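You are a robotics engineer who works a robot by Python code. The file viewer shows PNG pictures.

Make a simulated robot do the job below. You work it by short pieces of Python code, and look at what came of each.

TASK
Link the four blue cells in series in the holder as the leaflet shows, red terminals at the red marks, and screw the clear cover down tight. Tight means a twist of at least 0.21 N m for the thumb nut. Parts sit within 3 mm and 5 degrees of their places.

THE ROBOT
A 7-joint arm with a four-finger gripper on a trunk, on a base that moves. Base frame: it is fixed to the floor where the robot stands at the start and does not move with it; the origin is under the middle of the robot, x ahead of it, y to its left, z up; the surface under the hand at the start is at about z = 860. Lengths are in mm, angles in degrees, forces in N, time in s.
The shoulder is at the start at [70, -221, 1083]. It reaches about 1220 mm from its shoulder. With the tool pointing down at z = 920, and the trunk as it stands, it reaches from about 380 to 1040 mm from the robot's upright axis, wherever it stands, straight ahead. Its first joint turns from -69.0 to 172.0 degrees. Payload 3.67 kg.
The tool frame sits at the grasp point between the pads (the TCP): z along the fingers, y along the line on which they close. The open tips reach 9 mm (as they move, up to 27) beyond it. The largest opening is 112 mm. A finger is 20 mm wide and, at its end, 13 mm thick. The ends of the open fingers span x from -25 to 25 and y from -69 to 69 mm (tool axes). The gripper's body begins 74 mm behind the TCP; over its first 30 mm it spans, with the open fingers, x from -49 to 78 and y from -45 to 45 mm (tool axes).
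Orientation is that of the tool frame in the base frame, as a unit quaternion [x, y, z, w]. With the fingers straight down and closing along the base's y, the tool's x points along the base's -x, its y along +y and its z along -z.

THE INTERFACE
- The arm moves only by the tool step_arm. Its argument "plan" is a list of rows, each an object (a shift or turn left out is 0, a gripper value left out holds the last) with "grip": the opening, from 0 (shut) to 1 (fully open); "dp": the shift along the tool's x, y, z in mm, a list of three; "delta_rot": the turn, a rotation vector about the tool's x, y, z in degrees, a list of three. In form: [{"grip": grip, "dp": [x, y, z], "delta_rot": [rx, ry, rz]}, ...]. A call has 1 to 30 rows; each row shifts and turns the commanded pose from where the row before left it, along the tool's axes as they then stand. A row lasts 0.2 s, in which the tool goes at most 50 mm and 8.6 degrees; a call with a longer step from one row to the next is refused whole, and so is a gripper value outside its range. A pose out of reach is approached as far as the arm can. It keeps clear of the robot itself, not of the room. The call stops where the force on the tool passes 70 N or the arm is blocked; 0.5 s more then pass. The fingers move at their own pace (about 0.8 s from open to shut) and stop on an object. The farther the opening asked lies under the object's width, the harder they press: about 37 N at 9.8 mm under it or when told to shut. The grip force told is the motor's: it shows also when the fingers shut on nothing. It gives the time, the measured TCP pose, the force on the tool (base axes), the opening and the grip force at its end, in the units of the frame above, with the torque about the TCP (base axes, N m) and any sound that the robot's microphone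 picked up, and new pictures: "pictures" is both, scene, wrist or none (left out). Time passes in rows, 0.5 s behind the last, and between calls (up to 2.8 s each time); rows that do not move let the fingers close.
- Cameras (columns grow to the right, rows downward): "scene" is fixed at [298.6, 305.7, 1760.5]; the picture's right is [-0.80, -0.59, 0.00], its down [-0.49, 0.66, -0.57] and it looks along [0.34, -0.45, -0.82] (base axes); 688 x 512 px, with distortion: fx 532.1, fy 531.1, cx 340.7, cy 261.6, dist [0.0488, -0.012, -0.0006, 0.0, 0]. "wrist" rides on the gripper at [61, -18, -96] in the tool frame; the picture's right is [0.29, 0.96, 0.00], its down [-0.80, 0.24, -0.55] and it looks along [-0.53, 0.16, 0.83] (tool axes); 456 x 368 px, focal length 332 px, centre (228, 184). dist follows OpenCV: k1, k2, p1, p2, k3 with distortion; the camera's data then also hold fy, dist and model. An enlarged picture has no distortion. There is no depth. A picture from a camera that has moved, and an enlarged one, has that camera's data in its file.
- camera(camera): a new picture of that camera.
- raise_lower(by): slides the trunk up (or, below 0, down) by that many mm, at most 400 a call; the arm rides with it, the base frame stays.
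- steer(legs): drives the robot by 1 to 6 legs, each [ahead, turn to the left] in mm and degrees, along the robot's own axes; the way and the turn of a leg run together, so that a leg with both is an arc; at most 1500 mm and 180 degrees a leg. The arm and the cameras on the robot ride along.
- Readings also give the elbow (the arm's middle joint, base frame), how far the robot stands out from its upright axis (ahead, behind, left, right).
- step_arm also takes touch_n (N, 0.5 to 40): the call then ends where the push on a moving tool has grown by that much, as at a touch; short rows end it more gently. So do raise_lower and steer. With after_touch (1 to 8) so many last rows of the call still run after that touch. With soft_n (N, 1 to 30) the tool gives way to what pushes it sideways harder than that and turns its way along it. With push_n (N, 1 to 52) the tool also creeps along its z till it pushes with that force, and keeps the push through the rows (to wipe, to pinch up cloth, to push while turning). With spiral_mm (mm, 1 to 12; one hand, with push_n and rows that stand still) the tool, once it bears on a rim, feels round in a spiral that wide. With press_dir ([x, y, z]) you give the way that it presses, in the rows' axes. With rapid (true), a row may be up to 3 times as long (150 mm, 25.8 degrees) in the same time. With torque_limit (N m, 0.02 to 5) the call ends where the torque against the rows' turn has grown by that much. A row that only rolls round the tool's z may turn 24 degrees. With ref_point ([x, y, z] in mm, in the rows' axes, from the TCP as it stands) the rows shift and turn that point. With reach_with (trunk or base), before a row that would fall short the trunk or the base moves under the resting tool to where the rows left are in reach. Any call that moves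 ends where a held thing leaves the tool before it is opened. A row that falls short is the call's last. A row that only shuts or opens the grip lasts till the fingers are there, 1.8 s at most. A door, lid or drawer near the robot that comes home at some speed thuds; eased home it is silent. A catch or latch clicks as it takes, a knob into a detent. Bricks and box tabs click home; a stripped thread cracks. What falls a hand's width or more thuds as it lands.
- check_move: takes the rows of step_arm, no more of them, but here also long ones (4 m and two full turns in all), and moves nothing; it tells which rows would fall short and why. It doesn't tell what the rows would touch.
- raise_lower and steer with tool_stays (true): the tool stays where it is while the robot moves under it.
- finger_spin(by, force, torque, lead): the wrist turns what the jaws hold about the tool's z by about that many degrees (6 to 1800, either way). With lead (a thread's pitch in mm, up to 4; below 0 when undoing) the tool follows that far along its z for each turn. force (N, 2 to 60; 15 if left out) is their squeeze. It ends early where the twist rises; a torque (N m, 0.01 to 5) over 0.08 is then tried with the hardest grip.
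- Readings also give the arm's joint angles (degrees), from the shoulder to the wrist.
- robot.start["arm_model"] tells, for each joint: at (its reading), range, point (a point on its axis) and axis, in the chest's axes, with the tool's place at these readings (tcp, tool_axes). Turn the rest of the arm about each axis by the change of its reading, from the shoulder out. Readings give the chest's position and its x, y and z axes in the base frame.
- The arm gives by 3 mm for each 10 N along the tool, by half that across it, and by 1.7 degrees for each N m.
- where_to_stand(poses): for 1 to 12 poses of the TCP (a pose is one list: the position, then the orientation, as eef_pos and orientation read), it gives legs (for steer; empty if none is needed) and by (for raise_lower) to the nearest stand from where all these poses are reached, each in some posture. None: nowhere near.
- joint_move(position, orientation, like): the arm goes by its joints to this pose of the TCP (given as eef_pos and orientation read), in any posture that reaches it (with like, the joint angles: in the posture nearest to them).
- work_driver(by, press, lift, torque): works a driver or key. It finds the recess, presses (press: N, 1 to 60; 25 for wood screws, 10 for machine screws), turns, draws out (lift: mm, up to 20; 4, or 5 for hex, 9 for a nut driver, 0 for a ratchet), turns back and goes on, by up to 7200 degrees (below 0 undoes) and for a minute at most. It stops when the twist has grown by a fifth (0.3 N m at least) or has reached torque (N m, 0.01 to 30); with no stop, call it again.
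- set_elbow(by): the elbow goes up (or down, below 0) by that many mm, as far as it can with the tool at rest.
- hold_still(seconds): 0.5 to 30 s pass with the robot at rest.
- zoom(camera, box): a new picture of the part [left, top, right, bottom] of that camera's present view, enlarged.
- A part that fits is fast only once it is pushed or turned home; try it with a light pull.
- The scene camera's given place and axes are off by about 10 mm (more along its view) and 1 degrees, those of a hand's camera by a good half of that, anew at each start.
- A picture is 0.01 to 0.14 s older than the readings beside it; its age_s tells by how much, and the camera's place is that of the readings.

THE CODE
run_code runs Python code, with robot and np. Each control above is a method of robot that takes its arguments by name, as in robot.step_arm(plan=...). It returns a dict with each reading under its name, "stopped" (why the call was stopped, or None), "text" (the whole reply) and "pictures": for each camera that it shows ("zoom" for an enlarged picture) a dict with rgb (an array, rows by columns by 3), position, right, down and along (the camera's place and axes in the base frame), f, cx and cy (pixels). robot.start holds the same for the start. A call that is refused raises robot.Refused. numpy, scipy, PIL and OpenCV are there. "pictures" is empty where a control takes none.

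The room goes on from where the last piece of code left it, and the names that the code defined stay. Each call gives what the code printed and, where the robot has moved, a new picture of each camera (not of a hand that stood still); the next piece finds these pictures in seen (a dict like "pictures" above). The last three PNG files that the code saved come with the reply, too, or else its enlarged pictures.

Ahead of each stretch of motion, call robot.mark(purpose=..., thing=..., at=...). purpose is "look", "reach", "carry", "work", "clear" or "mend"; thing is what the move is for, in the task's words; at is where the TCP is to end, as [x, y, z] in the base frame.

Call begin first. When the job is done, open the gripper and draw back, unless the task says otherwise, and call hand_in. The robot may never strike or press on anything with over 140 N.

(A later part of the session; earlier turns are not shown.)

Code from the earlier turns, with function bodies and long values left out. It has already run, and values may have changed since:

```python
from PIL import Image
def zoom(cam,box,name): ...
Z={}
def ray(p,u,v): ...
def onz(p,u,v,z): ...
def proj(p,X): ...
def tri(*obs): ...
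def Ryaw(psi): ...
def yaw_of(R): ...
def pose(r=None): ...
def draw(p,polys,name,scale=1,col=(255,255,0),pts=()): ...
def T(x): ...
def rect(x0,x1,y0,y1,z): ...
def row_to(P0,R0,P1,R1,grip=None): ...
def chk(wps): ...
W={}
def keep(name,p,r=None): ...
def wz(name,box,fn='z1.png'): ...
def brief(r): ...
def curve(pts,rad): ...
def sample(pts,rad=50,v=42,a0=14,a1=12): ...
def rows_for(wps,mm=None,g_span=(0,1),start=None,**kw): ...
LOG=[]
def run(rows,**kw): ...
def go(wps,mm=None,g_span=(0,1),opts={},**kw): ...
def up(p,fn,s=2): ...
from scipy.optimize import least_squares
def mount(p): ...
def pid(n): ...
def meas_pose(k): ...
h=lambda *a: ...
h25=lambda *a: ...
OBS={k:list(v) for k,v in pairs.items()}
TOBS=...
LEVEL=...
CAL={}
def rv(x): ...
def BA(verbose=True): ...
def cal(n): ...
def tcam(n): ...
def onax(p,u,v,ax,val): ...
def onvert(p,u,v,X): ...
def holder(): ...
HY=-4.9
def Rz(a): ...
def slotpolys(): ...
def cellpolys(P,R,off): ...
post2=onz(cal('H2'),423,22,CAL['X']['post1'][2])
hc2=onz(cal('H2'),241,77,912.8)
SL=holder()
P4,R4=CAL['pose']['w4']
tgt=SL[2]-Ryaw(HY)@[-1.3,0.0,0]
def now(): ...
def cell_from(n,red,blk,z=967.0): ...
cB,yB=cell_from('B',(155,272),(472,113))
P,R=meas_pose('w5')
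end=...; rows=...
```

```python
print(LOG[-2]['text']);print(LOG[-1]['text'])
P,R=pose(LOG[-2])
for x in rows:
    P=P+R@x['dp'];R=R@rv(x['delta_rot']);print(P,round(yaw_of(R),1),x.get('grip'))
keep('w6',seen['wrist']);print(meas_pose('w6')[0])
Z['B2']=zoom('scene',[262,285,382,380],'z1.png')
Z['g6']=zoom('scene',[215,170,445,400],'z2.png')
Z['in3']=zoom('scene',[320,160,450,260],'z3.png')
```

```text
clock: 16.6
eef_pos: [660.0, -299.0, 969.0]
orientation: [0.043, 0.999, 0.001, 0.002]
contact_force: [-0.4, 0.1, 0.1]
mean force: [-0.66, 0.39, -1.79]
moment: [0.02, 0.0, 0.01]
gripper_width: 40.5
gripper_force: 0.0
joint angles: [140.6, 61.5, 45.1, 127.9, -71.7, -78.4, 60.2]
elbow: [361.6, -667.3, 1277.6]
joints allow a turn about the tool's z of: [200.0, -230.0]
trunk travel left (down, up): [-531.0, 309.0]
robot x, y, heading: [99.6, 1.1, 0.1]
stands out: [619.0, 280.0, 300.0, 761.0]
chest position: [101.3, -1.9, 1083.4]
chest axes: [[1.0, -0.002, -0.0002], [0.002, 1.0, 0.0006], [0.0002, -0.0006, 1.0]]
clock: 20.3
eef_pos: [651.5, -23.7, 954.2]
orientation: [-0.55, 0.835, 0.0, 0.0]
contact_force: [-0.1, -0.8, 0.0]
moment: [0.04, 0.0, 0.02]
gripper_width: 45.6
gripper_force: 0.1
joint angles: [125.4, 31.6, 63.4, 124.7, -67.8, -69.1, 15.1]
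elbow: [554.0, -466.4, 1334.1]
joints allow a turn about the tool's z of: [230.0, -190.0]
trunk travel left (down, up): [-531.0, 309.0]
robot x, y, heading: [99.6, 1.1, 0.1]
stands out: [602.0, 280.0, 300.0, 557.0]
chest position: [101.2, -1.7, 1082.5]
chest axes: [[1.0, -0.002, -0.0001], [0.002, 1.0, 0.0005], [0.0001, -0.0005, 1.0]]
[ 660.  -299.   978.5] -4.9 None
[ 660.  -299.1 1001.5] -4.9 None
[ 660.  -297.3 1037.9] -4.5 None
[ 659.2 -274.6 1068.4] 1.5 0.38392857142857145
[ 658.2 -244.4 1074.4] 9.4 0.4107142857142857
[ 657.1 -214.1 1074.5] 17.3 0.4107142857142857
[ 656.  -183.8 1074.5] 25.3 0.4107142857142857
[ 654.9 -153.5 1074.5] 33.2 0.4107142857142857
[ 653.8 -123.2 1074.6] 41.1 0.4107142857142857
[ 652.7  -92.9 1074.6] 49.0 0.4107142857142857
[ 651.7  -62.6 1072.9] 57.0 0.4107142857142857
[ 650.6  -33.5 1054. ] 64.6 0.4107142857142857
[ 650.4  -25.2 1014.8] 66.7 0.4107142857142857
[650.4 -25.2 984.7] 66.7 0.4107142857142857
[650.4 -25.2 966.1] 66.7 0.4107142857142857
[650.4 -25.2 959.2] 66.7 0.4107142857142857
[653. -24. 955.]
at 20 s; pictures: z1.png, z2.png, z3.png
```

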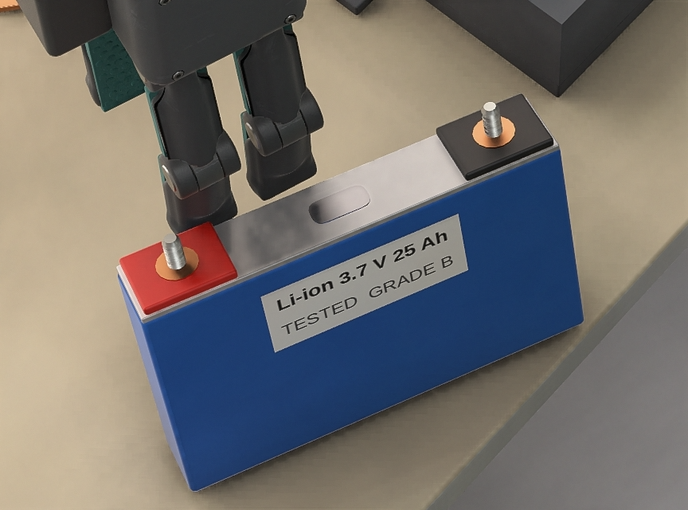

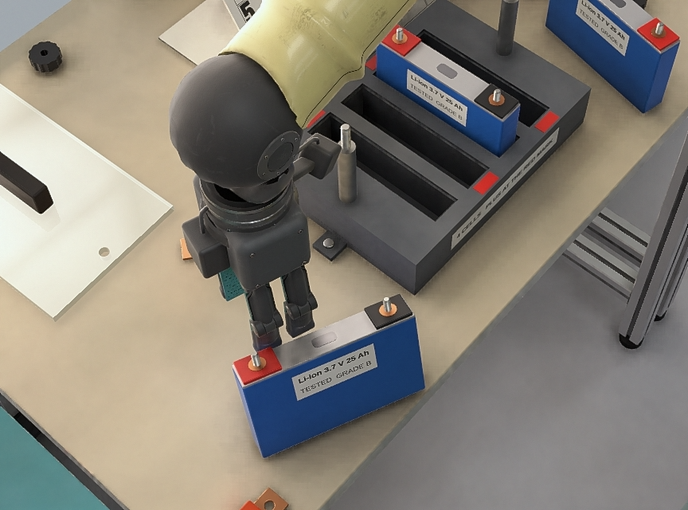

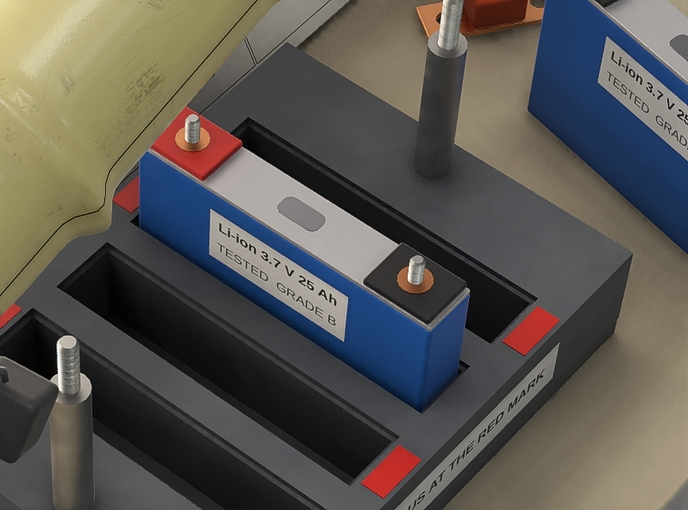

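```python
p=cal('B2')
print('bottom',onz(p,192,491,860.5),onz(p,584,322,860.5));print('top',onz(p,143,322,951),onz(p,558,146,951),onz(p,117,268,951))
cB2,yB2=cell_from('B2',(170,240),(490,107))
print('edge',onz(p,425,510,860.5),onz(p,688,215,860.5))
print('old black stud in w0',proj(cal('w0'),onz(cal('B'),472,113,967))*2.5,'seen (1056,32)')
print('old bottom',onz(cal('B'),163,479,860.5),onz(cal('B'),546,282,860.5))
print(now()[0])
print('in slot3',onz(cal('in3'),192,120,977),onz(cal('in3'),417,261,977))
P,R=meas_pose('w6')
draw(cal('g6'),[T(rect(-25,25,23,36,25.5)),T(rect(-25,25,-23,-36,25.5))]+cellpolys(np.r_[cB[:2],951],Ryaw(yB),[0,0,0]),'z1.png',2,pts=[T(v) for v in CAL['T'].values()])
for r_ in LOG: print(r_['joint angles'],r_['elbow'])
```

```text
bottom [596.3  59.3 860.5] [524.5 -69.9 860.5]
top [614.9  49.4 951. ] [544.9 -79.3 951. ] [633.7  39.7 951. ]
cell [593.1 -21.5 967. ] yaw 61.35502042644683 len 111.94377842811977
edge [528.6  18.6 860.5] [ 518.1 -126.4  860.5]
old black stud in w0 [1058.9   32.5] seen (1056,32)
old bottom [668.5  46.  860.5] [609.8 -87.8 860.5]
[653. -24. 955.]
in slot3 [ 717.4 -302.7  977. ] [ 605.9 -293.2  977. ]
[145.2, -3.5, 3.8, 89.5, 0.9, -55.4, 10.0] [496.1, -189.4, 1487.6]
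[140.3, -3.3, 3.1, 89.8, 0.7, -50.6, 9.9] [529.5, -189.5, 1458.9]
[144.1, 61.2, 47.8, 126.0, -66.7, -83.0, 58.8] [351.7, -665.1, 1293.4]
[140.6, 61.5, 45.1, 127.8, -71.6, -78.4, 60.2] [361.6, -667.3, 1277.6]
[140.6, 61.5, 45.1, 127.9, -71.7, -78.4, 60.2] [361.6, -667.3, 1277.6]
[125.4, 31.6, 63.4, 124.7, -67.8, -69.1, 15.1] [554.0, -466.4, 1334.1]
at 20 s; pictures: z1.png
```

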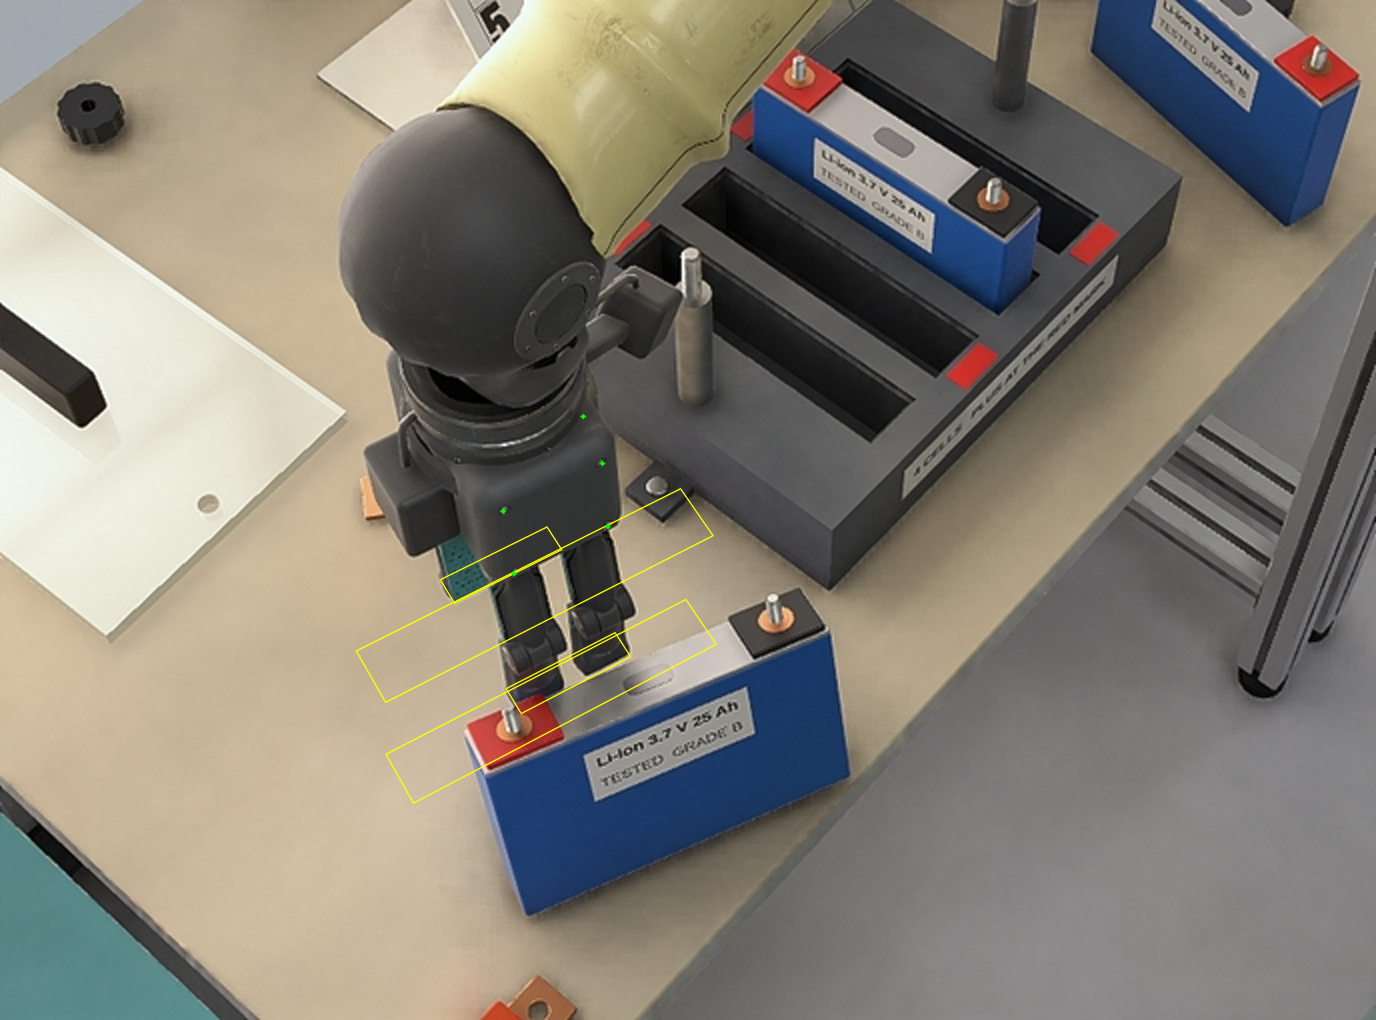

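```python
def fitpose(obs,x0):
    def f(x):
        R=Rz(x[3])@rv([x[4],0,0])@rv([0,x[5],0])
        return np.concatenate([proj(cal(n),x[:3]+R@np.array(m,float))-[u,v] for n,m,u,v in obs])
    s=least_squares(f,x0);print('fit',s.x,'res',s.fun);x=s.x
    return x[:3],Rz(x[3])@rv([x[4],0,0])@rv([0,x[5],0])
obs=[('B2',(74,13.25,0),192,491),('B2',(-74,13.25,0),584,322),('B2',(74,13.25,91),143,321),('B2',(-74,13.25,91),558,145),('B2',(74,-13.25,91),117,267),('B2',(56,0,106.7),170,240),('B2',(-56,0,106.7),490,107),('B2',(0,0,91),339,204)]
Pc,Rc=fitpose(obs,[575,-12,862,61,10,0])
corn=np.array([[a*74,b*13.25,c] for c in(0,91) for a in(1,-1) for b in (1,-1)])
Wc=(Rc@corn.T).T+Pc;print(Wc);print('in tool',(Wc-P)@R)
wz('w6a',[300,0,456,200],'z1.png')
draw(cal('w6'),cellpolys(Pc,Rc,[0,0,0]),'z2.png',2.5,pts=[Pc+Rc@[0,0,91]])
Z['B3']=zoom('scene',[262,285,382,380],'z3.png')
print(np.abs(Z['B3']['rgb'].astype(int)-Z['B2']['rgb']).mean())
```

```text
fit [572.4 -12.6 854.1  61.2  14.9   0.2] res [ 1.2  1.1 -0.5 -1.  -0.6  0.1  1.5  0.4 -1.8 -1.6  1.7 -0.7 -1.7  0.9
  0.2  0.9]
[[596.8  58.4 857.2]
 [619.2  46.1 850.4]
 [525.6 -71.3 857.7]
 [548.  -83.7 850.9]
 [617.5  47.4 945.1]
 [639.9  35.1 938.3]
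 [546.2 -82.3 945.7]
 [568.7 -94.6 938.9]]
in tool [[-53.4  84.1  97.9]
 [-51.   58.6 104.7]
 [ 93.9  98.2  97.3]
 [ 96.4  72.7 104.1]
 [-51.5  60.9   9.9]
 [-49.1  35.4  16.7]
 [ 95.8  75.    9.3]
 [ 98.3  49.5  16.1]]
0.8005034959720322
at 20 s; pictures: z1.png, z2.png, z3.png
```

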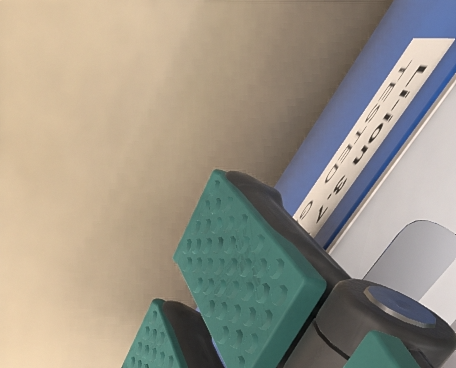

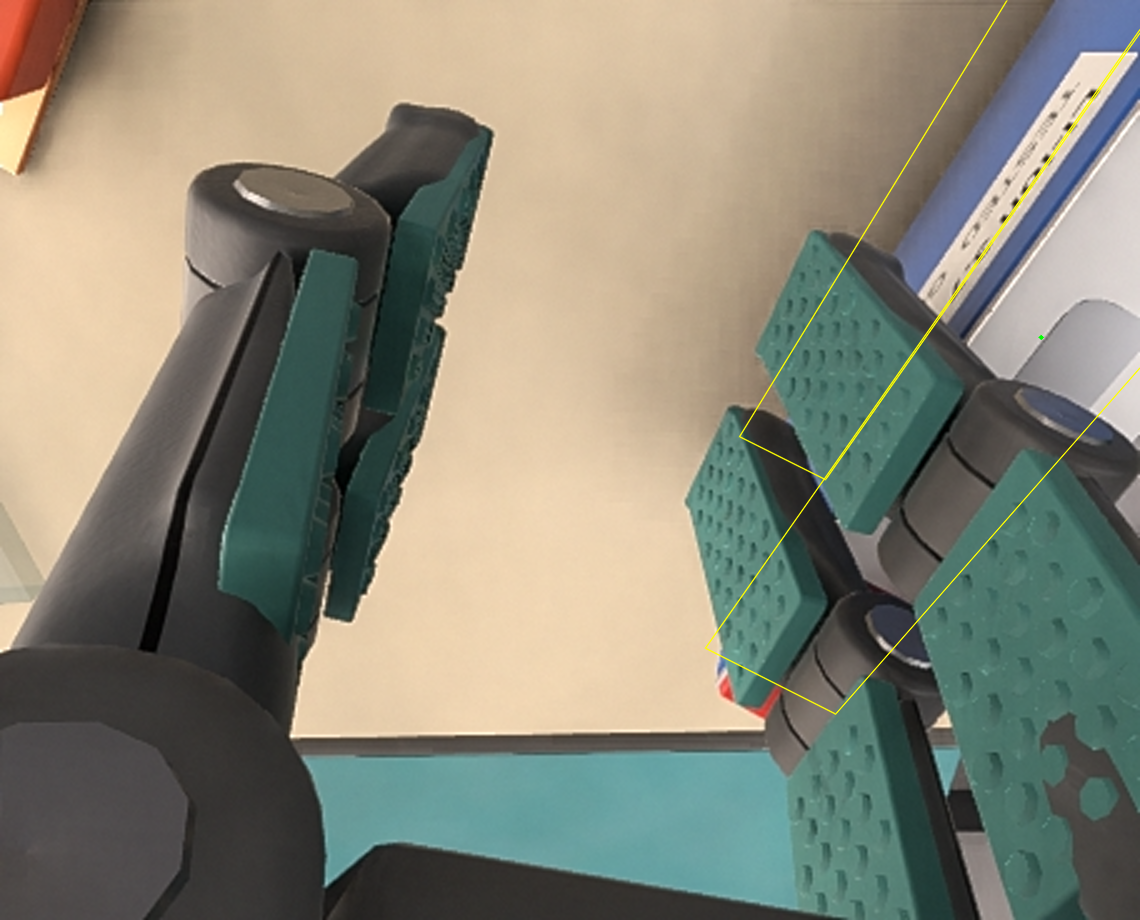

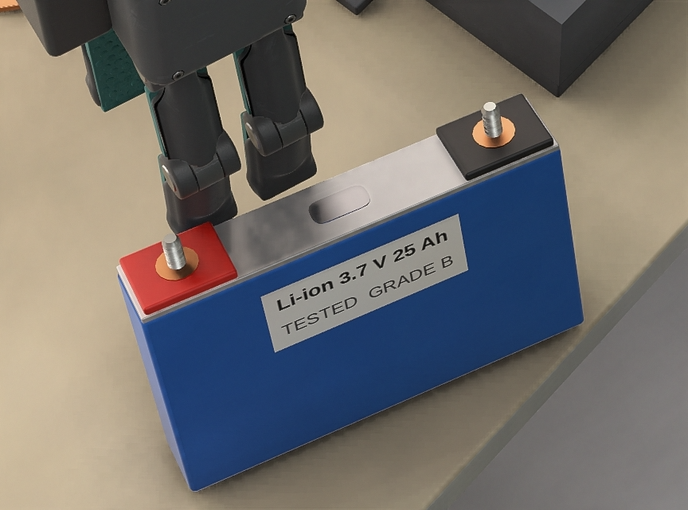

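```python
P,R=meas_pose('w6');e=P+R@[0,12,0]
robot.mark(purpose='mend',thing='blue cell',at=[float(a) for a in e])
r=run([{'dp':[0,d,0]} for d in (0.8,1.2,1.2,1.2,1.4,1.6,1.8,1.8,1.0)],touch_n=6)
print(r['text'])
```

```text
9 rows: t 22.5 pos [640.2 -19.1 958.2] yaw 66.59 tilt [0.0, 0.0] F [-0.2, 0.4, 0.4] M [0.0, 0.02, 0.03] w 45.6 gf 0.0 stop None
clock: 22.5
eef_pos: [640.2, -19.1, 958.2]
orientation: [-0.549, 0.836, 0.0, 0.0]
contact_force: [-0.2, 0.4, 0.4]
moment: [0.0, 0.02, 0.03]
gripper_width: 45.6
gripper_force: 0.0
joint angles: [126.1, 31.2, 63.7, 125.9, -67.3, -68.7, 16.4]
elbow: [552.1, -462.8, 1340.3]
joints allow a turn about the tool's z of: [230.0, -190.0]
trunk travel left (down, up): [-531.0, 309.0]
robot x, y, heading: [99.6, 1.1, 0.1]
stands out: [589.0, 280.0, 300.0, 553.0]
chest position: [101.2, -1.6, 1082.5]
chest axes: [[1.0, -0.0021, -0.0001], [0.0021, 1.0, 0.0004], [0.0001, -0.0004, 1.0]]
at 23 s; pictures: scene, wrist
```

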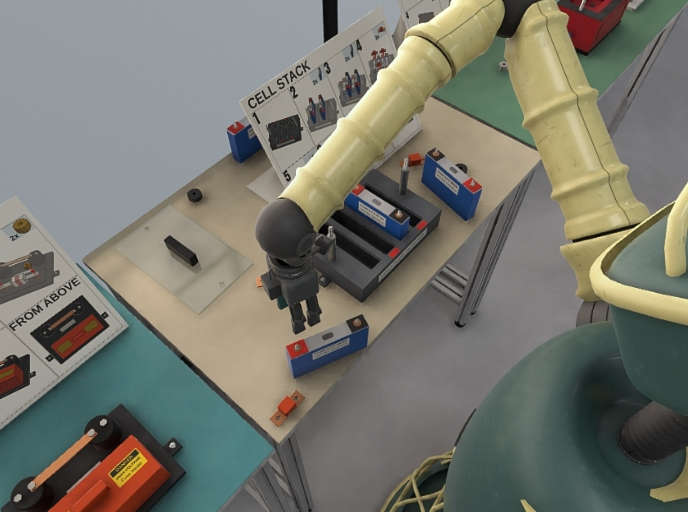

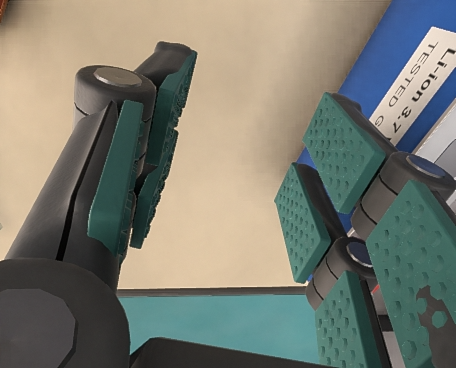

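```python
keep('w7',seen['wrist']);print(meas_pose('w7')[0])
Z['B4']=zoom('scene',[262,290,382,385],'z1.png')
```

```text
[641.  -18.8 958.1]
at 23 s; pictures: z1.png
```

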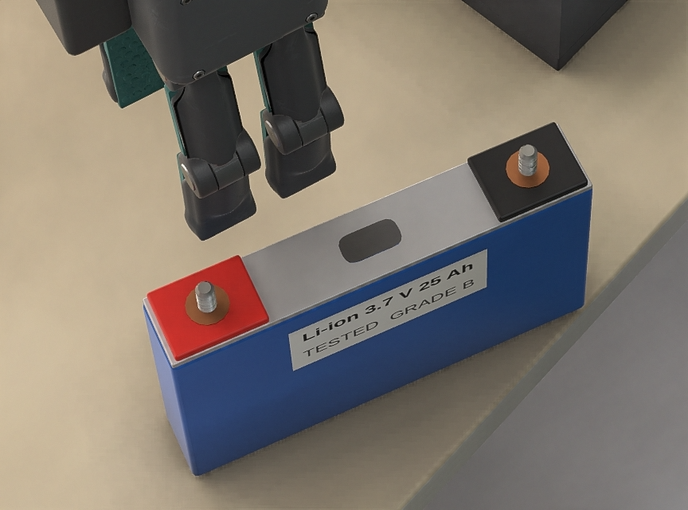

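```python
p=cal('B4')
print('bottom',onz(p,196,476,860.5),onz(p,585,307,860.5));print('top',onz(p,175,368,951),onz(p,593,186,951))
cB2,yB2=cell_from('B4',(204,289),(529,152),967.5)
CMD=[end[0]+end[1]@[0,12,0],end[1]];print(CMD[0])
def mv(wps,mm=None,g_span=(0,1),extra=[],opts={},**kw):
    rows,end=rows_for(wps,mm,g_span,start=tuple(CMD),**kw)
    assert len(rows)+len(extra)<=30,len(rows)
    c=robot.check_move(plan=rows)['text'];assert 'every row' in c,c
    r=run(rows+extra,**opts);P,R=now()
    if r['stopped']:
        # commanded pose lies on the path, as far along as the tool got
        Q=[CMD[0]];Rs=[CMD[1]]
        for x in rows:
            for k in range(1,21): Q.append(Q[-k]+Rs[-k]@np.array(x['dp'])*k/20);Rs.append(Rs[-k]@rv(np.array(x['delta_rot'])*k/20))
        i=int(np.argmin(np.linalg.norm(np.array(Q)-P,axis=1)));CMD[:]=[Q[i],Rs[i]]
    else: CMD[:]=end
    print('  meas',P,'cmd',CMD[0],'joints',r['joint angles'],'elbow',r['elbow']);return r
assert abs(onz(p,196,476,860.5)[0]-onz(p,175,368,951)[0])<3
robot.mark(purpose='mend',thing='blue cell',at=[float(cB2[0]),float(cB2[1]),959.5])
r=mv([(CMD[0][0],CMD[0][1],1030,yB),(cB2[0],cB2[1],1030,yB2)],mm=54,g_span=(0.4,0.9),rad=22,v=22,a0=9,a1=8)
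```

```text
bottom [592.6  61.7 860.5] [521.7 -66.4 860.5]
top [591.   62.8 951. ] [521.7 -65.7 951. ]
cell [567.6  -7.1 967.5] yaw 61.23669213347977 len 112.01632238489401
[639.3 -20.5 959.5]
9 rows: t 25.2 pos [ 568.3   -6.7 1029.1] yaw 60.93 tilt [0.26, 0.02] F [-0.1, 0.4, 0.8] M [0.02, 0.03, 0.01] w 53.9 gf 0.2 stop None
  meas [ 568.5   -5.7 1029.1] cmd [ 567.6   -7.1 1030. ] joints [133.6, 31.2, 68.8, 131.0, -58.6, -70.4, 26.1] elbow [515.1, -462.1, 1392.6]
at 25 s; pictures: scene, wrist
```

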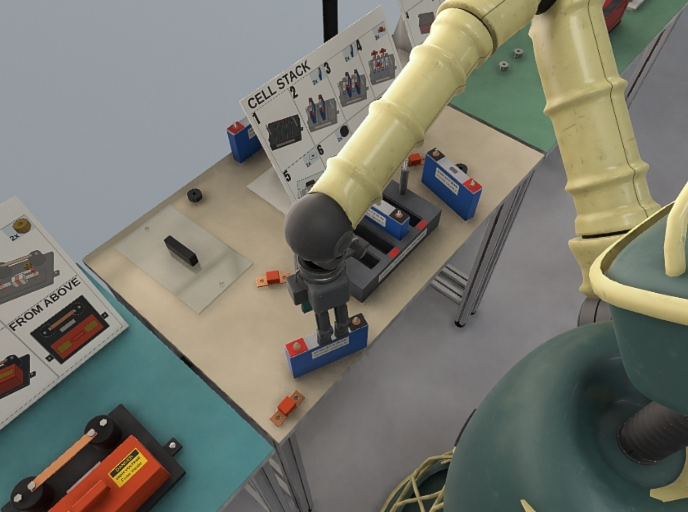

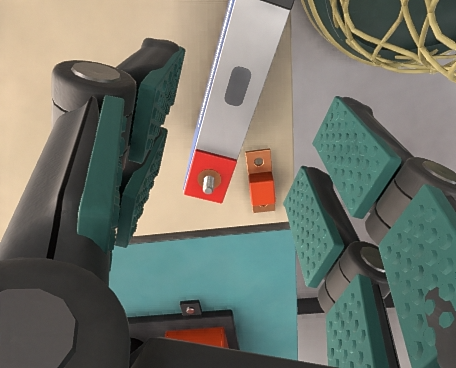

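```python
keep('w8',seen['wrist'])
wz('w8a',[170,135,290,230],'z1.png')
wz('w8b',[180,40,300,135],'z2.png')
print(onz(cal('w8'),238,86,951.3),onz(cal('w8'),207,190,967.3))
```

```text
[567.7  -8.7 951.3] [595.5  40.  967.3]
at 25 s; pictures: z1.png, z2.png
```

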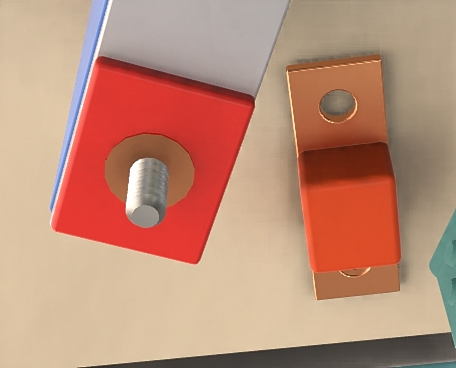

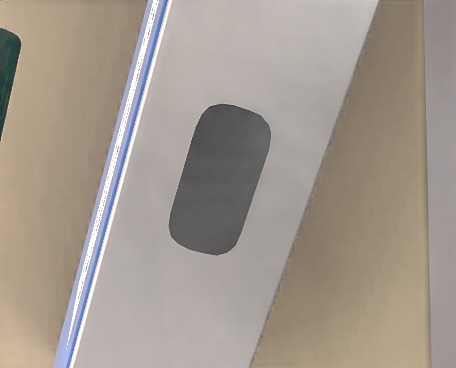

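```python
OBS['Bred']=[('B4',204,289),('w8a',145,216)];OBS['Bvent']=[('B4',370,241),('w8b',220,181)];OBS['L1a']=[('L',381,199),('w8a',338,106)]
LEVEL[0].append('Bred');LEVEL.append(['Avent','Bvent']);LEVEL[2].append('L1a')
BA(False);c=CAL['X']['Bvent'];print(c,CAL['X']['Bred'],CAL['X']['L1a'],CAL['pose']['w8'][0])
r=mv([(c[0]-0.4,c[1]-0.5,1015,yB2),(c[0]-0.4,c[1]-0.5,960,yB2)],rad=5,v=6,opts={'touch_n':4})
if not r['stopped']:
    print('vent pred',proj(tcam('w8'),[0,0,8.3]))
    r=run([{'grip':36/112},{'grip':0}]) if np.linalg.norm(now()[0]-CMD[0])<3 else r
```

```text
cost 53.3 n 165 scene [1.53, 4.16, 11.17, 0.23, -0.12, 0.51] wrist [-10.13, -1.57, 4.57, 0.47, -0.15, -0.13] sd [1.81, 2.2, 2.23, 0.12, 0.12, 0.08, 0.41, 0.33, 1.05, 0.1, 0.11, 0.1]
big [('leafTL', 'w0l', [-2.4, 3.3]), (('f', 2, 2, -1), 'g2', [-2.5, 5.3]), (('f', 2, -1, -1), 'g2', [-2.6, 6.0])]
pose corr {'w0': [0.2, 0.2, -0.0], 'w1': [0.2, 0.1, 0.1], 'w2': [-0.3, -0.0, -0.3], 'w3': [-0.1, -0.1, 0.1], 'w4': [-0.1, -0.3, 0.2], 'w8': [0.1, 0.1, -0.1]}
[568.   -8.1 951.2] [595.1  41.2 966.7] [566.3  88.2 863.6] [ 568.6   -5.5 1029.1]
12 rows: t 28.3 pos [568.2  -5.8 959.1] yaw 61.02 tilt [0.26, 0.02] F [0.3, 0.7, 0.6] M [-0.03, 0.02, 0.0] w 53.9 gf 0.1 stop None
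  meas [567.9  -7.  959.4] cmd [567.6  -8.6 960. ] joints [129.4, 29.5, 64.4, 133.6, -66.4, -65.1, 30.0] elbow [546.2, -451.1, 1366.9]
vent pred [242.  157.3]
2 rows: t 29.5 pos [567.5  -7.9 959.6] yaw 61.18 tilt [0.16, -0.04] F [0.1, 0.1, 4.8] M [-0.65, 0.33, 0.06] w 26.8 gf 36.5 stop None
   mean force [-0.24, 0.11, 0.11]
at 29 s; pictures: scene, wrist
```

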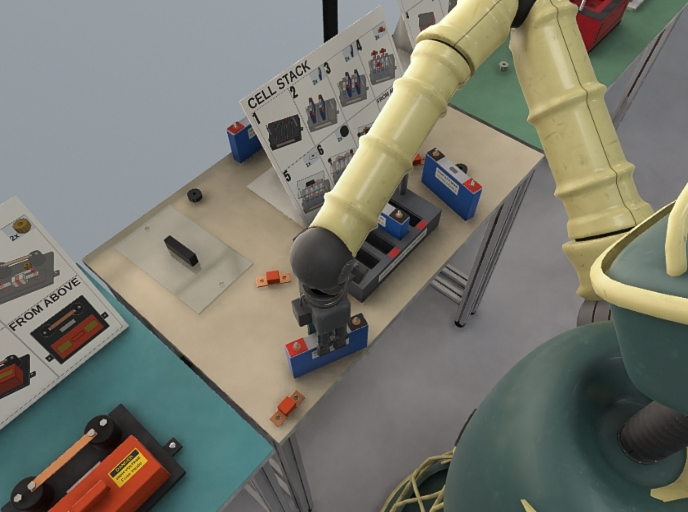

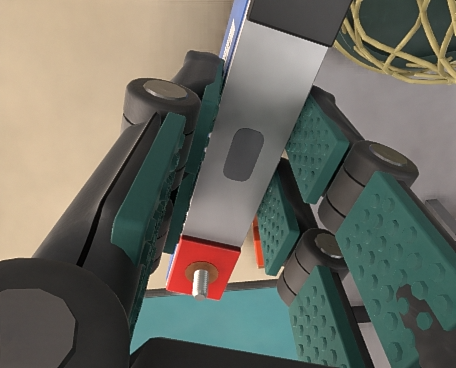

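```python
keep('w9',seen['wrist']);P,R=meas_pose('w9');off=onax(tcam('w9'),243.5,155,2,P[2]-951.2);print('vent in tool',off)
SL=holder();HY=-4.95
tgt=SL[0]-Ryaw(HY)@[off[0],0,0]
robot.mark(purpose='carry',thing='blue cell',at=[float(tgt[0]),float(tgt[1]),969])
r=mv([(CMD[0][0],CMD[0][1],1150,yB2),(tgt[0],tgt[1],1150,HY),(tgt[0],tgt[1],1130,HY)],rad=[50,15],v=36,a0=11,a1=9)
if np.linalg.norm(now()[0]-CMD[0])<4:
    r=mv([(tgt[0],tgt[1],1027,HY)],v=25,a0=10,a1=7)
```

```text
vent in tool [0.7 0.3 8.9]
slots [[669.214971214142, -207.19427937203244, 913.4117555641731], [665.1869242291655, -253.14117808802143, 913.4199340287164], [661.3718647317992, -298.89487295964295, 913.4213435332986], [657.5240867837617, -344.87984943184756, 913.406035528079]] len [152.1 152.4 152.2 152. ] yaw [-4.9, -4.95, -5.04, -4.92] cross yaw -4.8533443551944195
17 rows: t 33.1 pos [ 671.6 -207.2 1130. ] yaw -5.16 tilt [-0.23, 0.01] F [-0.1, 0.3, -7.2] M [0.04, 0.02, 0.0] w 26.4 gf 37.1 stop None
  meas [ 672.4 -207.  1130.1] cmd [ 669.9 -207.3 1130. ] joints [147.9, 48.3, 53.5, 119.5, -54.1, -83.7, 62.0] elbow [387.0, -590.9, 1383.1]
7 rows: t 35.0 pos [ 670.5 -206.8 1025.7] yaw -5.04 tilt [-0.11, 0.01] F [-0.2, 0.6, -6.4] M [0.0, 0.01, 0.02] w 26.4 gf 37.0 stop None
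  meas [ 671.3 -207.  1026.1] cmd [ 669.9 -207.3 1027. ] joints [142.0, 49.1, 49.4, 125.1, -62.3, -75.4, 65.5] elbow [409.8, -594.1, 1353.2]
at 35 s; pictures: scene, wrist
```

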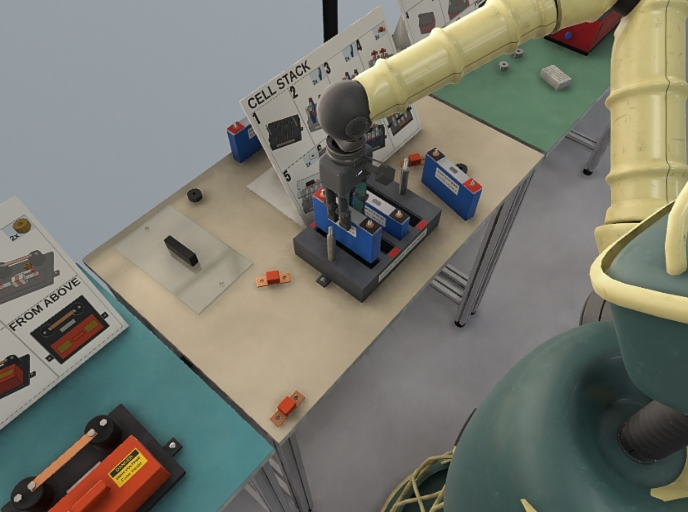

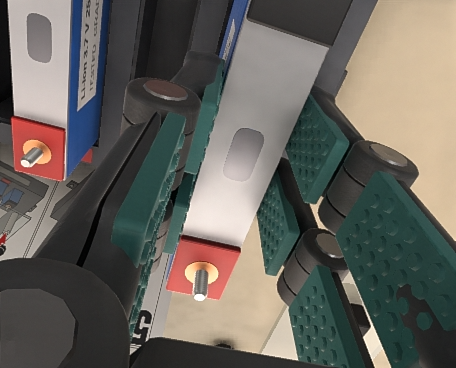

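```python
keep('w10',seen['wrist']);wz('w10a',[0,95,130,200],'z2.png')
Z['g10']=zoom('scene',[285,135,425,285],'t.png')
P,R=meas_pose('w10')
draw(cal('g10'),slotpolys()+cellpolys(P,R,[0.7,0.1,8.9]),'z1.png',2,pts=[T(v) for v in CAL['T'].values()])
```

```text
at 35 s; pictures: z2.png, t.png, z1.png
```

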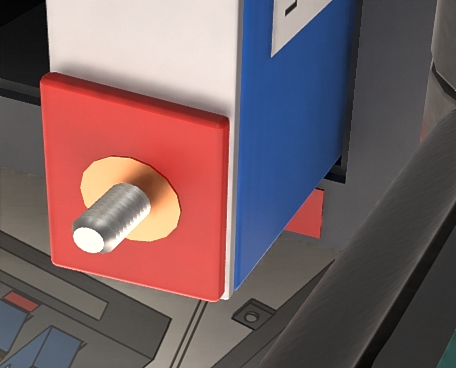

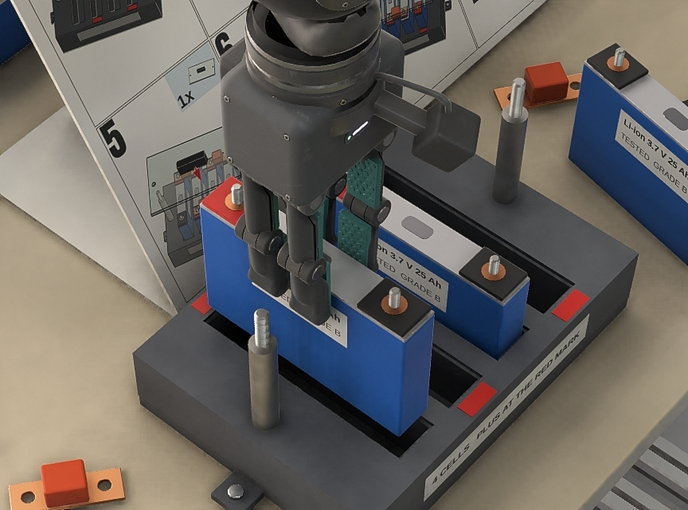

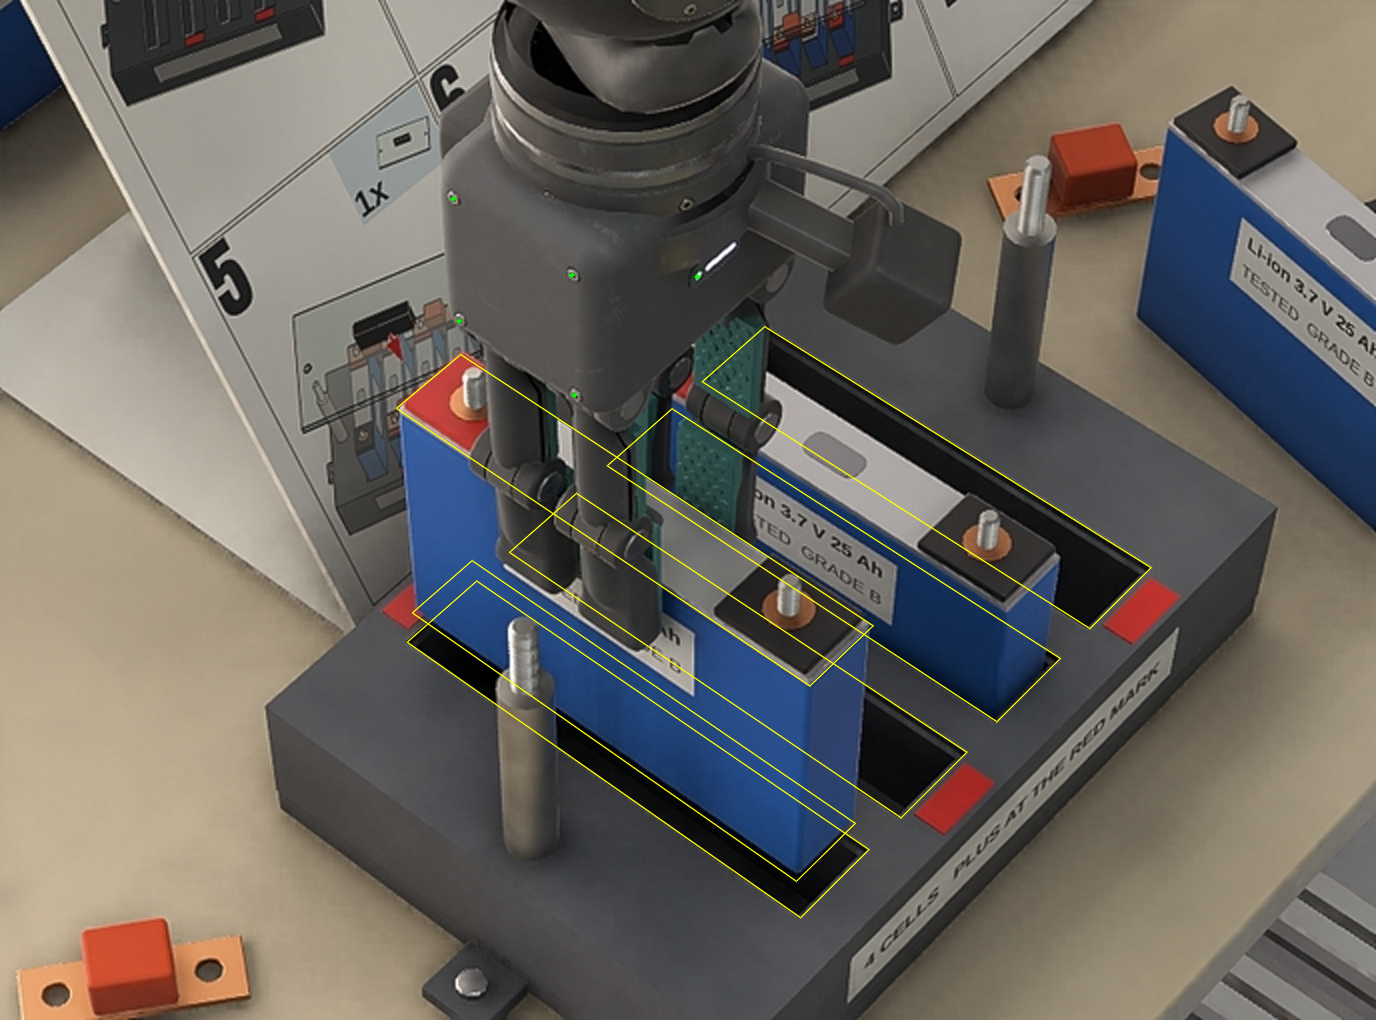

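```python
x,y=CMD[0][0]-0.7,CMD[0][1]+0.2
r=mv([(x,y,1020,HY),(x,y,960,HY)],rad=2,v=5,opts={'touch_n':11})
```

```text
14 rows: t 38.3 pos [ 669.8 -207.2  969.4] yaw -5.16 tilt [-0.24, -0.22] F [-1.0, -1.2, -3.8] M [-0.01, -0.11, 0.0] w 26.4 gf 36.9 stop stopped in row 14: the force on the tool changed by as much as was asked; the commanded pose now lies on the row's line, as far along as the tool got
  meas [ 669.9 -206.2  969.9] cmd [ 669.2 -207.1  969.8] joints [138.9, 48.5, 46.4, 127.3, -67.2, -70.4, 67.7] elbow [429.1, -594.9, 1340.1]
at 38 s; pictures: scene, wrist
```

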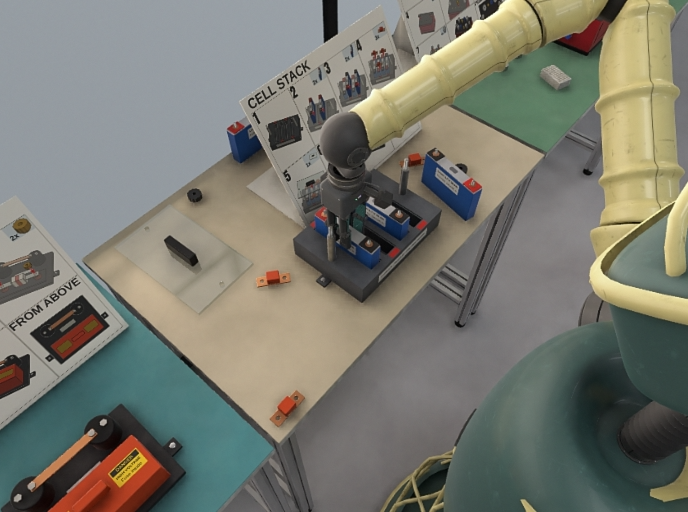

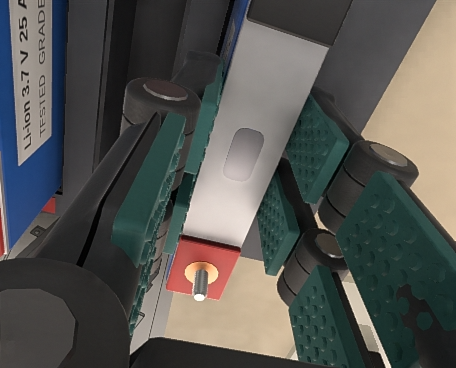

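```python
cC,yC=cell_from('C',(505,260),(297,85));yC-=180
robot.mark(purpose='clear',thing='blue cell',at=[float(a) for a in CMD[0]])
run([{'grip':33/112}])
robot.mark(purpose='reach',thing='blue cell',at=[float(cC[0]),float(cC[1]),960])
r=mv([(CMD[0][0],CMD[0][1],1100,HY),(cC[0],cC[1],1100,yC),(cC[0],cC[1],1045,yC)],mm=52,g_span=(0.4,0.7),rad=[45,40],v=36,a0=10,a1=8)
keep('w12',robot.camera(camera='wrist')['pictures']['wrist']);print(proj(cal('w12'),[cC[0],cC[1],951.3]))
```

```text
cell [ 584.  -474.1  967. ] yaw 162.19659048316987 len 111.82122161774441
1 rows: t 39.1 pos [ 669.9 -206.8  969.1] yaw -5.04 tilt [0.23, -0.01] F [-0.7, -0.9, 0.2] M [0.01, 0.0, -0.01] w 33.4 gf 0.0 stop None
   mean force [-0.21, -0.19, -1.14]
16 rows: t 42.7 pos [ 583.7 -473.8 1045.2] yaw -17.94 tilt [0.24, 0.08] F [0.0, -0.2, 0.4] M [-0.02, -0.01, 0.02] w 50.9 gf 0.1 stop None
  meas [ 584.8 -473.2 1045.5] cmd [ 584.  -474.1 1045. ] joints [153.9, 87.5, 49.1, 126.4, -73.8, -106.9, 58.2] elbow [213.8, -742.5, 1115.3]
[234.9  82.3]
at 43 s; pictures: scene, wrist
```

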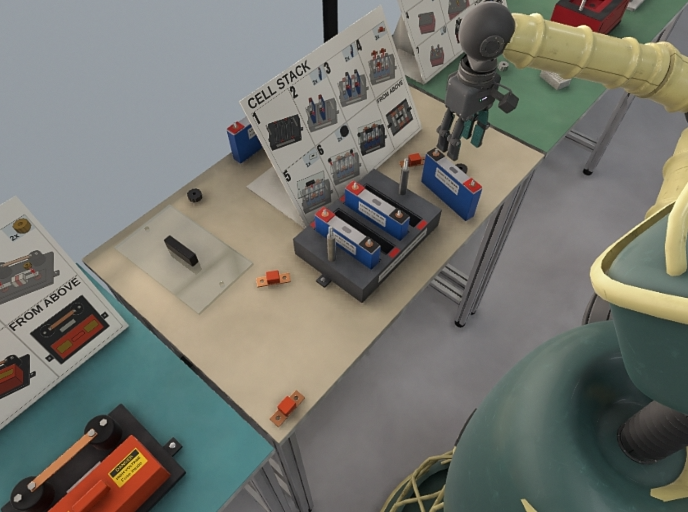

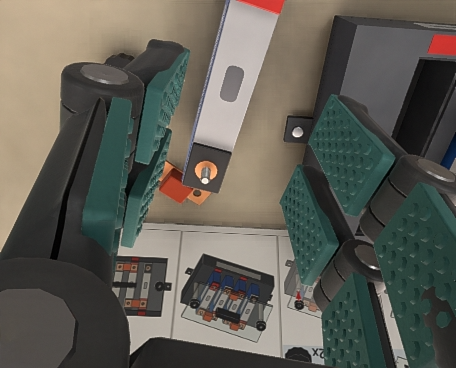

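```python
wz('w12a',[145,125,265,220],'t.png');wz('w12b',[175,35,295,130],'t.png');wz('w12c',[320,0,456,110],'t.png');wz('w12d',[95,240,215,335],'t.png')
Z['in13']=zoom('scene',[295,160,445,280],'z2.png')
Z['g12']=zoom('scene',[410,50,540,150],'z3.png')
Image.fromarray(np.vstack([np.hstack([W['w12a']['rgb'],W['w12b']['rgb']]),np.hstack([W['w12c']['rgb'],W['w12d']['rgb']])])).save('z1.png')
```

```text
at 43 s; pictures: z2.png, z3.png, z1.png
```

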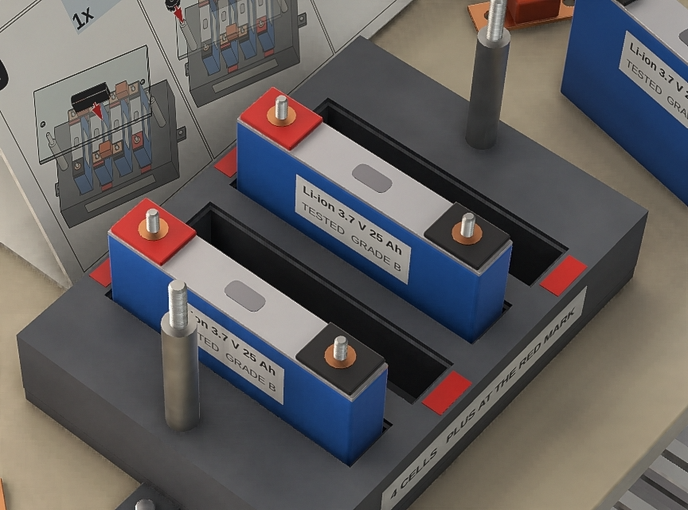

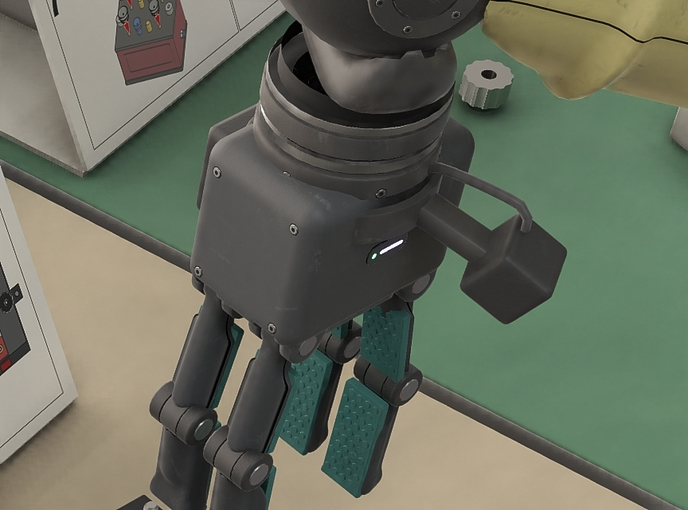

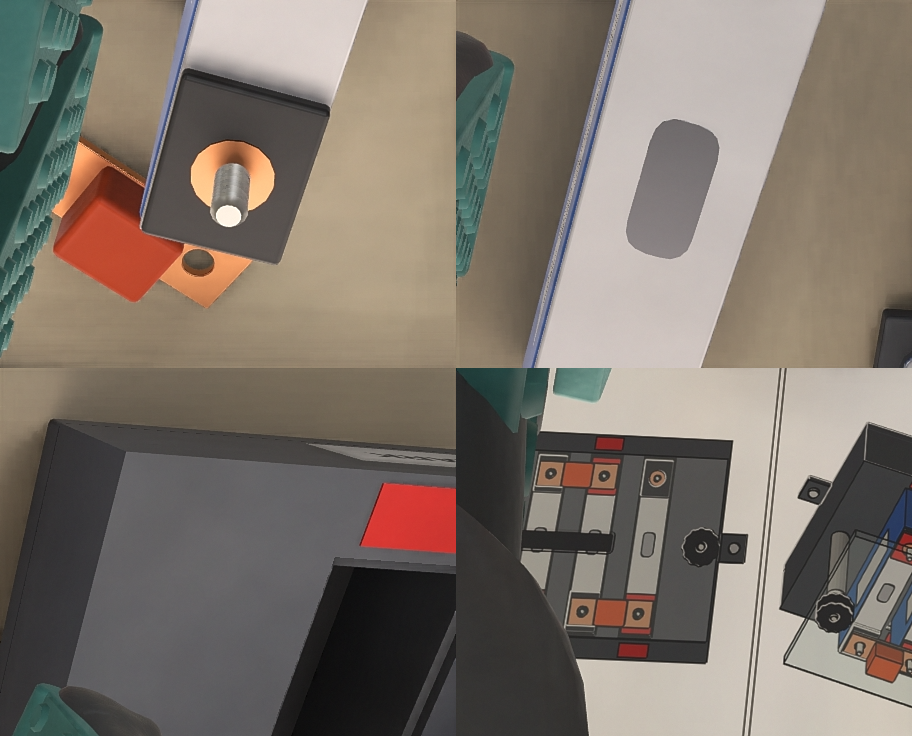

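```python
for k,q in zip(('s1','s2','s3','s4','led'),[(217,172),(294,229),(198,272),(271,328),(374,256)]): TOBS[k].append(('g12','w12',*q))
OBS['Cblk']=[('C',297,85),('w12a',229,215)];OBS['Cvent']=[('C',392,198),('w12b',672-456,190)]
OBS['hc3']=[('H2',622,312),('w12c',126,451-368)];OBS['n4b']=[('H2',516,360),('w12c',333,557-368)]
OBS['c3red']=[('in3',192,119),('in13',281,100),('w10a',89,240)]
LEVEL[0].append('Cblk');LEVEL[-1].append('Cvent');LEVEL[1]+=['hc3','n4b']
BA(False);c=CAL['X']['Cvent'];print(c,CAL['X']['Cblk'],CAL['pose']['w12'][0],CAL['X']['c3red'])
d=CAL['pose']['w12'][0]-CMD[0];x,y=c[0]-d[0]*.6,c[1]-d[1]*.6
r=mv([(x,y,990,yC)],v=20,a0=10,a1=7)
if np.linalg.norm(now()[0]-CMD[0])<4:
    r=mv([(x,y,961,yC)],v=6,opts={'touch_n':4})
    if not r['stopped'] and np.linalg.norm(now()[0]-CMD[0])<3: r=run([{'grip':0}])
```

```text
cost 58.9 n 186 scene [1.01, 2.77, 11.97, 0.18, -0.18, 0.44] wrist [-10.17, -1.6, 4.6, 0.49, -0.12, -0.17] sd [1.78, 1.72, 1.95, 0.11, 0.1, 0.06, 0.4, 0.32, 1.03, 0.09, 0.11, 0.09]
big [('leafTL', 'D', [0.3, 2.8]), ('leafTL', 'w0l', [-2.4, 3.3]), (('f', 2, 2, -1), 'g2', [-2.6, 5.4]), (('f', 2, -1, -1), 'g2', [-2.6, 6.0])]
pose corr {'w0': [0.4, 0.0, 0.1], 'w1': [0.3, -0.0, 0.1], 'w10': [-0.1, 0.1, -0.1], 'w12': [-0.5, 0.4, 0.3], 'w2': [-0.2, 0.1, -0.3], 'w3': [-0.0, -0.0, 0.0], 'w4': [0.2, -0.4, 0.2], 'w8': [-0.1, -0.1, -0.2]}
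[ 584.6 -475.4  951.3] [ 638.3 -492.3  966.6] [ 584.3 -472.8 1045.8] [ 718.1 -303.5  976.4]
5 rows: t 44.0 pos [ 584.6 -475.9  988.5] yaw -17.95 tilt [0.11, -0.02] F [0.4, 0.8, 0.3] M [0.0, 0.03, -0.02] w 50.9 gf 0.1 stop None
  meas [ 584.8 -475.5  988.8] cmd [ 584.5 -476.1  990. ] joints [151.2, 90.5, 46.2, 128.4, -79.1, -103.8, 57.3] elbow [201.3, -744.2, 1091.0]
5 rows: t 45.6 pos [ 584.  -475.7  960.8] yaw -17.94 tilt [0.24, 0.08] F [-0.1, -0.7, 0.1] M [-0.03, 0.02, -0.01] w 50.9 gf 0.2 stop None
  meas [ 584.8 -475.3  961.4] cmd [ 584.5 -476.1  961. ] joints [149.6, 91.5, 44.6, 129.2, -81.7, -101.8, 56.9] elbow [199.2, -741.4, 1081.1]
1 rows: t 46.4 pos [ 584.3 -475.8  960.4] yaw -17.83 tilt [-0.36, -0.06] F [-0.9, -1.1, 0.6] M [-0.14, 0.19, 0.02] w 26.8 gf 36.7 stop None
   mean force [-0.29, -0.64, 0.07]
at 46 s; pictures: scene, wrist
```

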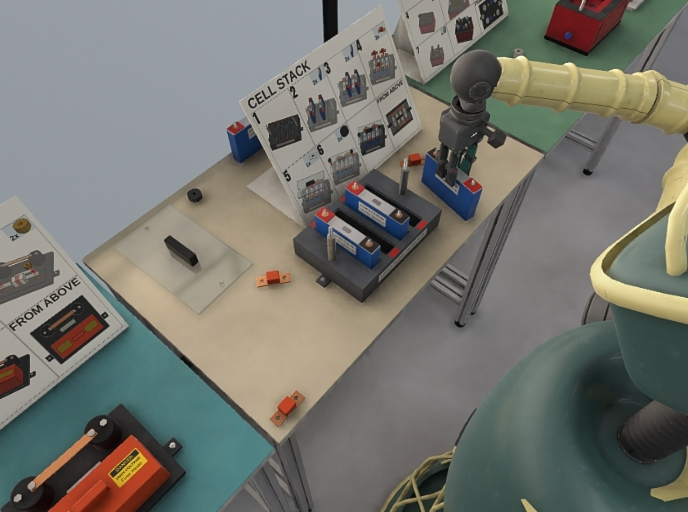

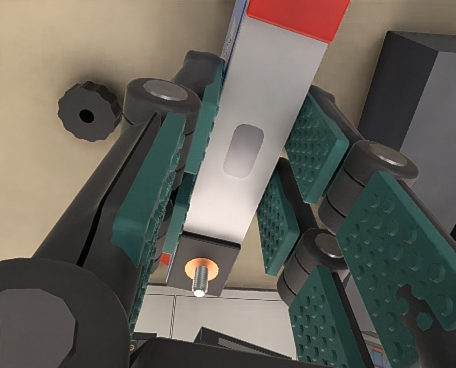

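```python
keep('w13',seen['wrist']);wz('w13n',[35,68,140,153],'z2.png')
P,R=meas_pose('w13');offC=onax(tcam('w13'),243.7,151.5,2,P[2]-951.2);print('vent in tool',offC)
SL=holder();HY=-4.9
tgt=SL[3]-Ryaw(HY)@[offC[0],0,0]+[-0.5,-0.3,0]
robot.mark(purpose='carry',thing='blue cell',at=[float(tgt[0]),float(tgt[1]),970])
r=mv([(CMD[0][0],CMD[0][1],1145,yC),(tgt[0],tgt[1],1145,HY),(tgt[0],tgt[1],1130,HY)],rad=[35,12],v=32,a0=11,a1=9)
if np.linalg.norm(now()[0]-CMD[0])<4:
    r=mv([(tgt[0],tgt[1],1028,HY)],v=20,a0=10,a1=7)
keep('w14',robot.camera(camera='wrist')['pictures']['wrist'])
Z['g14']=zoom('scene',[320,100,480,260],'z3.png')
P,R=meas_pose('w14')
draw(cal('g14'),slotpolys()[3:]+cellpolys(P,R,[offC[0],0.1,offC[2]]),'z1.png',2,pts=[T(v) for v in CAL['T'].values()])
```

```text
vent in tool [1.7 0.1 9.6]
slots [[669.3921204122521, -207.6110472935973, 912.9549117753942], [665.417500262228, -253.58590572803283, 912.9611865075271], [661.6581934690663, -299.36882918495843, 912.961175747123], [657.7901826839884, -345.3580722643748, 912.9519929579183]] len [152.1 152.4 152.3 152.2] yaw [-4.75, -4.82, -4.92, -4.82] cross yaw -4.814454687322253
14 rows: t 49.6 pos [ 659.3 -344.  1128.3] yaw -5.16 tilt [0.11, -0.01] F [0.3, 0.1, -7.4] M [-0.02, -0.02, 0.01] w 26.6 gf 36.7 stop None
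  meas [ 659.9 -344.5 1128.8] cmd [ 658.9 -345.8 1130. ] joints [146.9, 64.9, 56.3, 119.1, -61.8, -96.5, 53.9] elbow [319.5, -677.8, 1277.2]
8 rows: t 51.6 pos [ 659.9 -345.1 1027.2] yaw -5.16 tilt [0.11, -0.12] F [1.1, 0.1, -6.7] M [0.01, -0.02, 0.03] w 26.6 gf 36.9 stop None
  meas [ 659.9 -344.5 1026.5] cmd [ 658.9 -345.8 1028. ] joints [141.3, 67.8, 52.2, 124.7, -69.7, -89.1, 55.6] elbow [326.2, -692.6, 1242.6]
at 52 s; pictures: scene, wrist, z2.png, z3.png, z1.png
```

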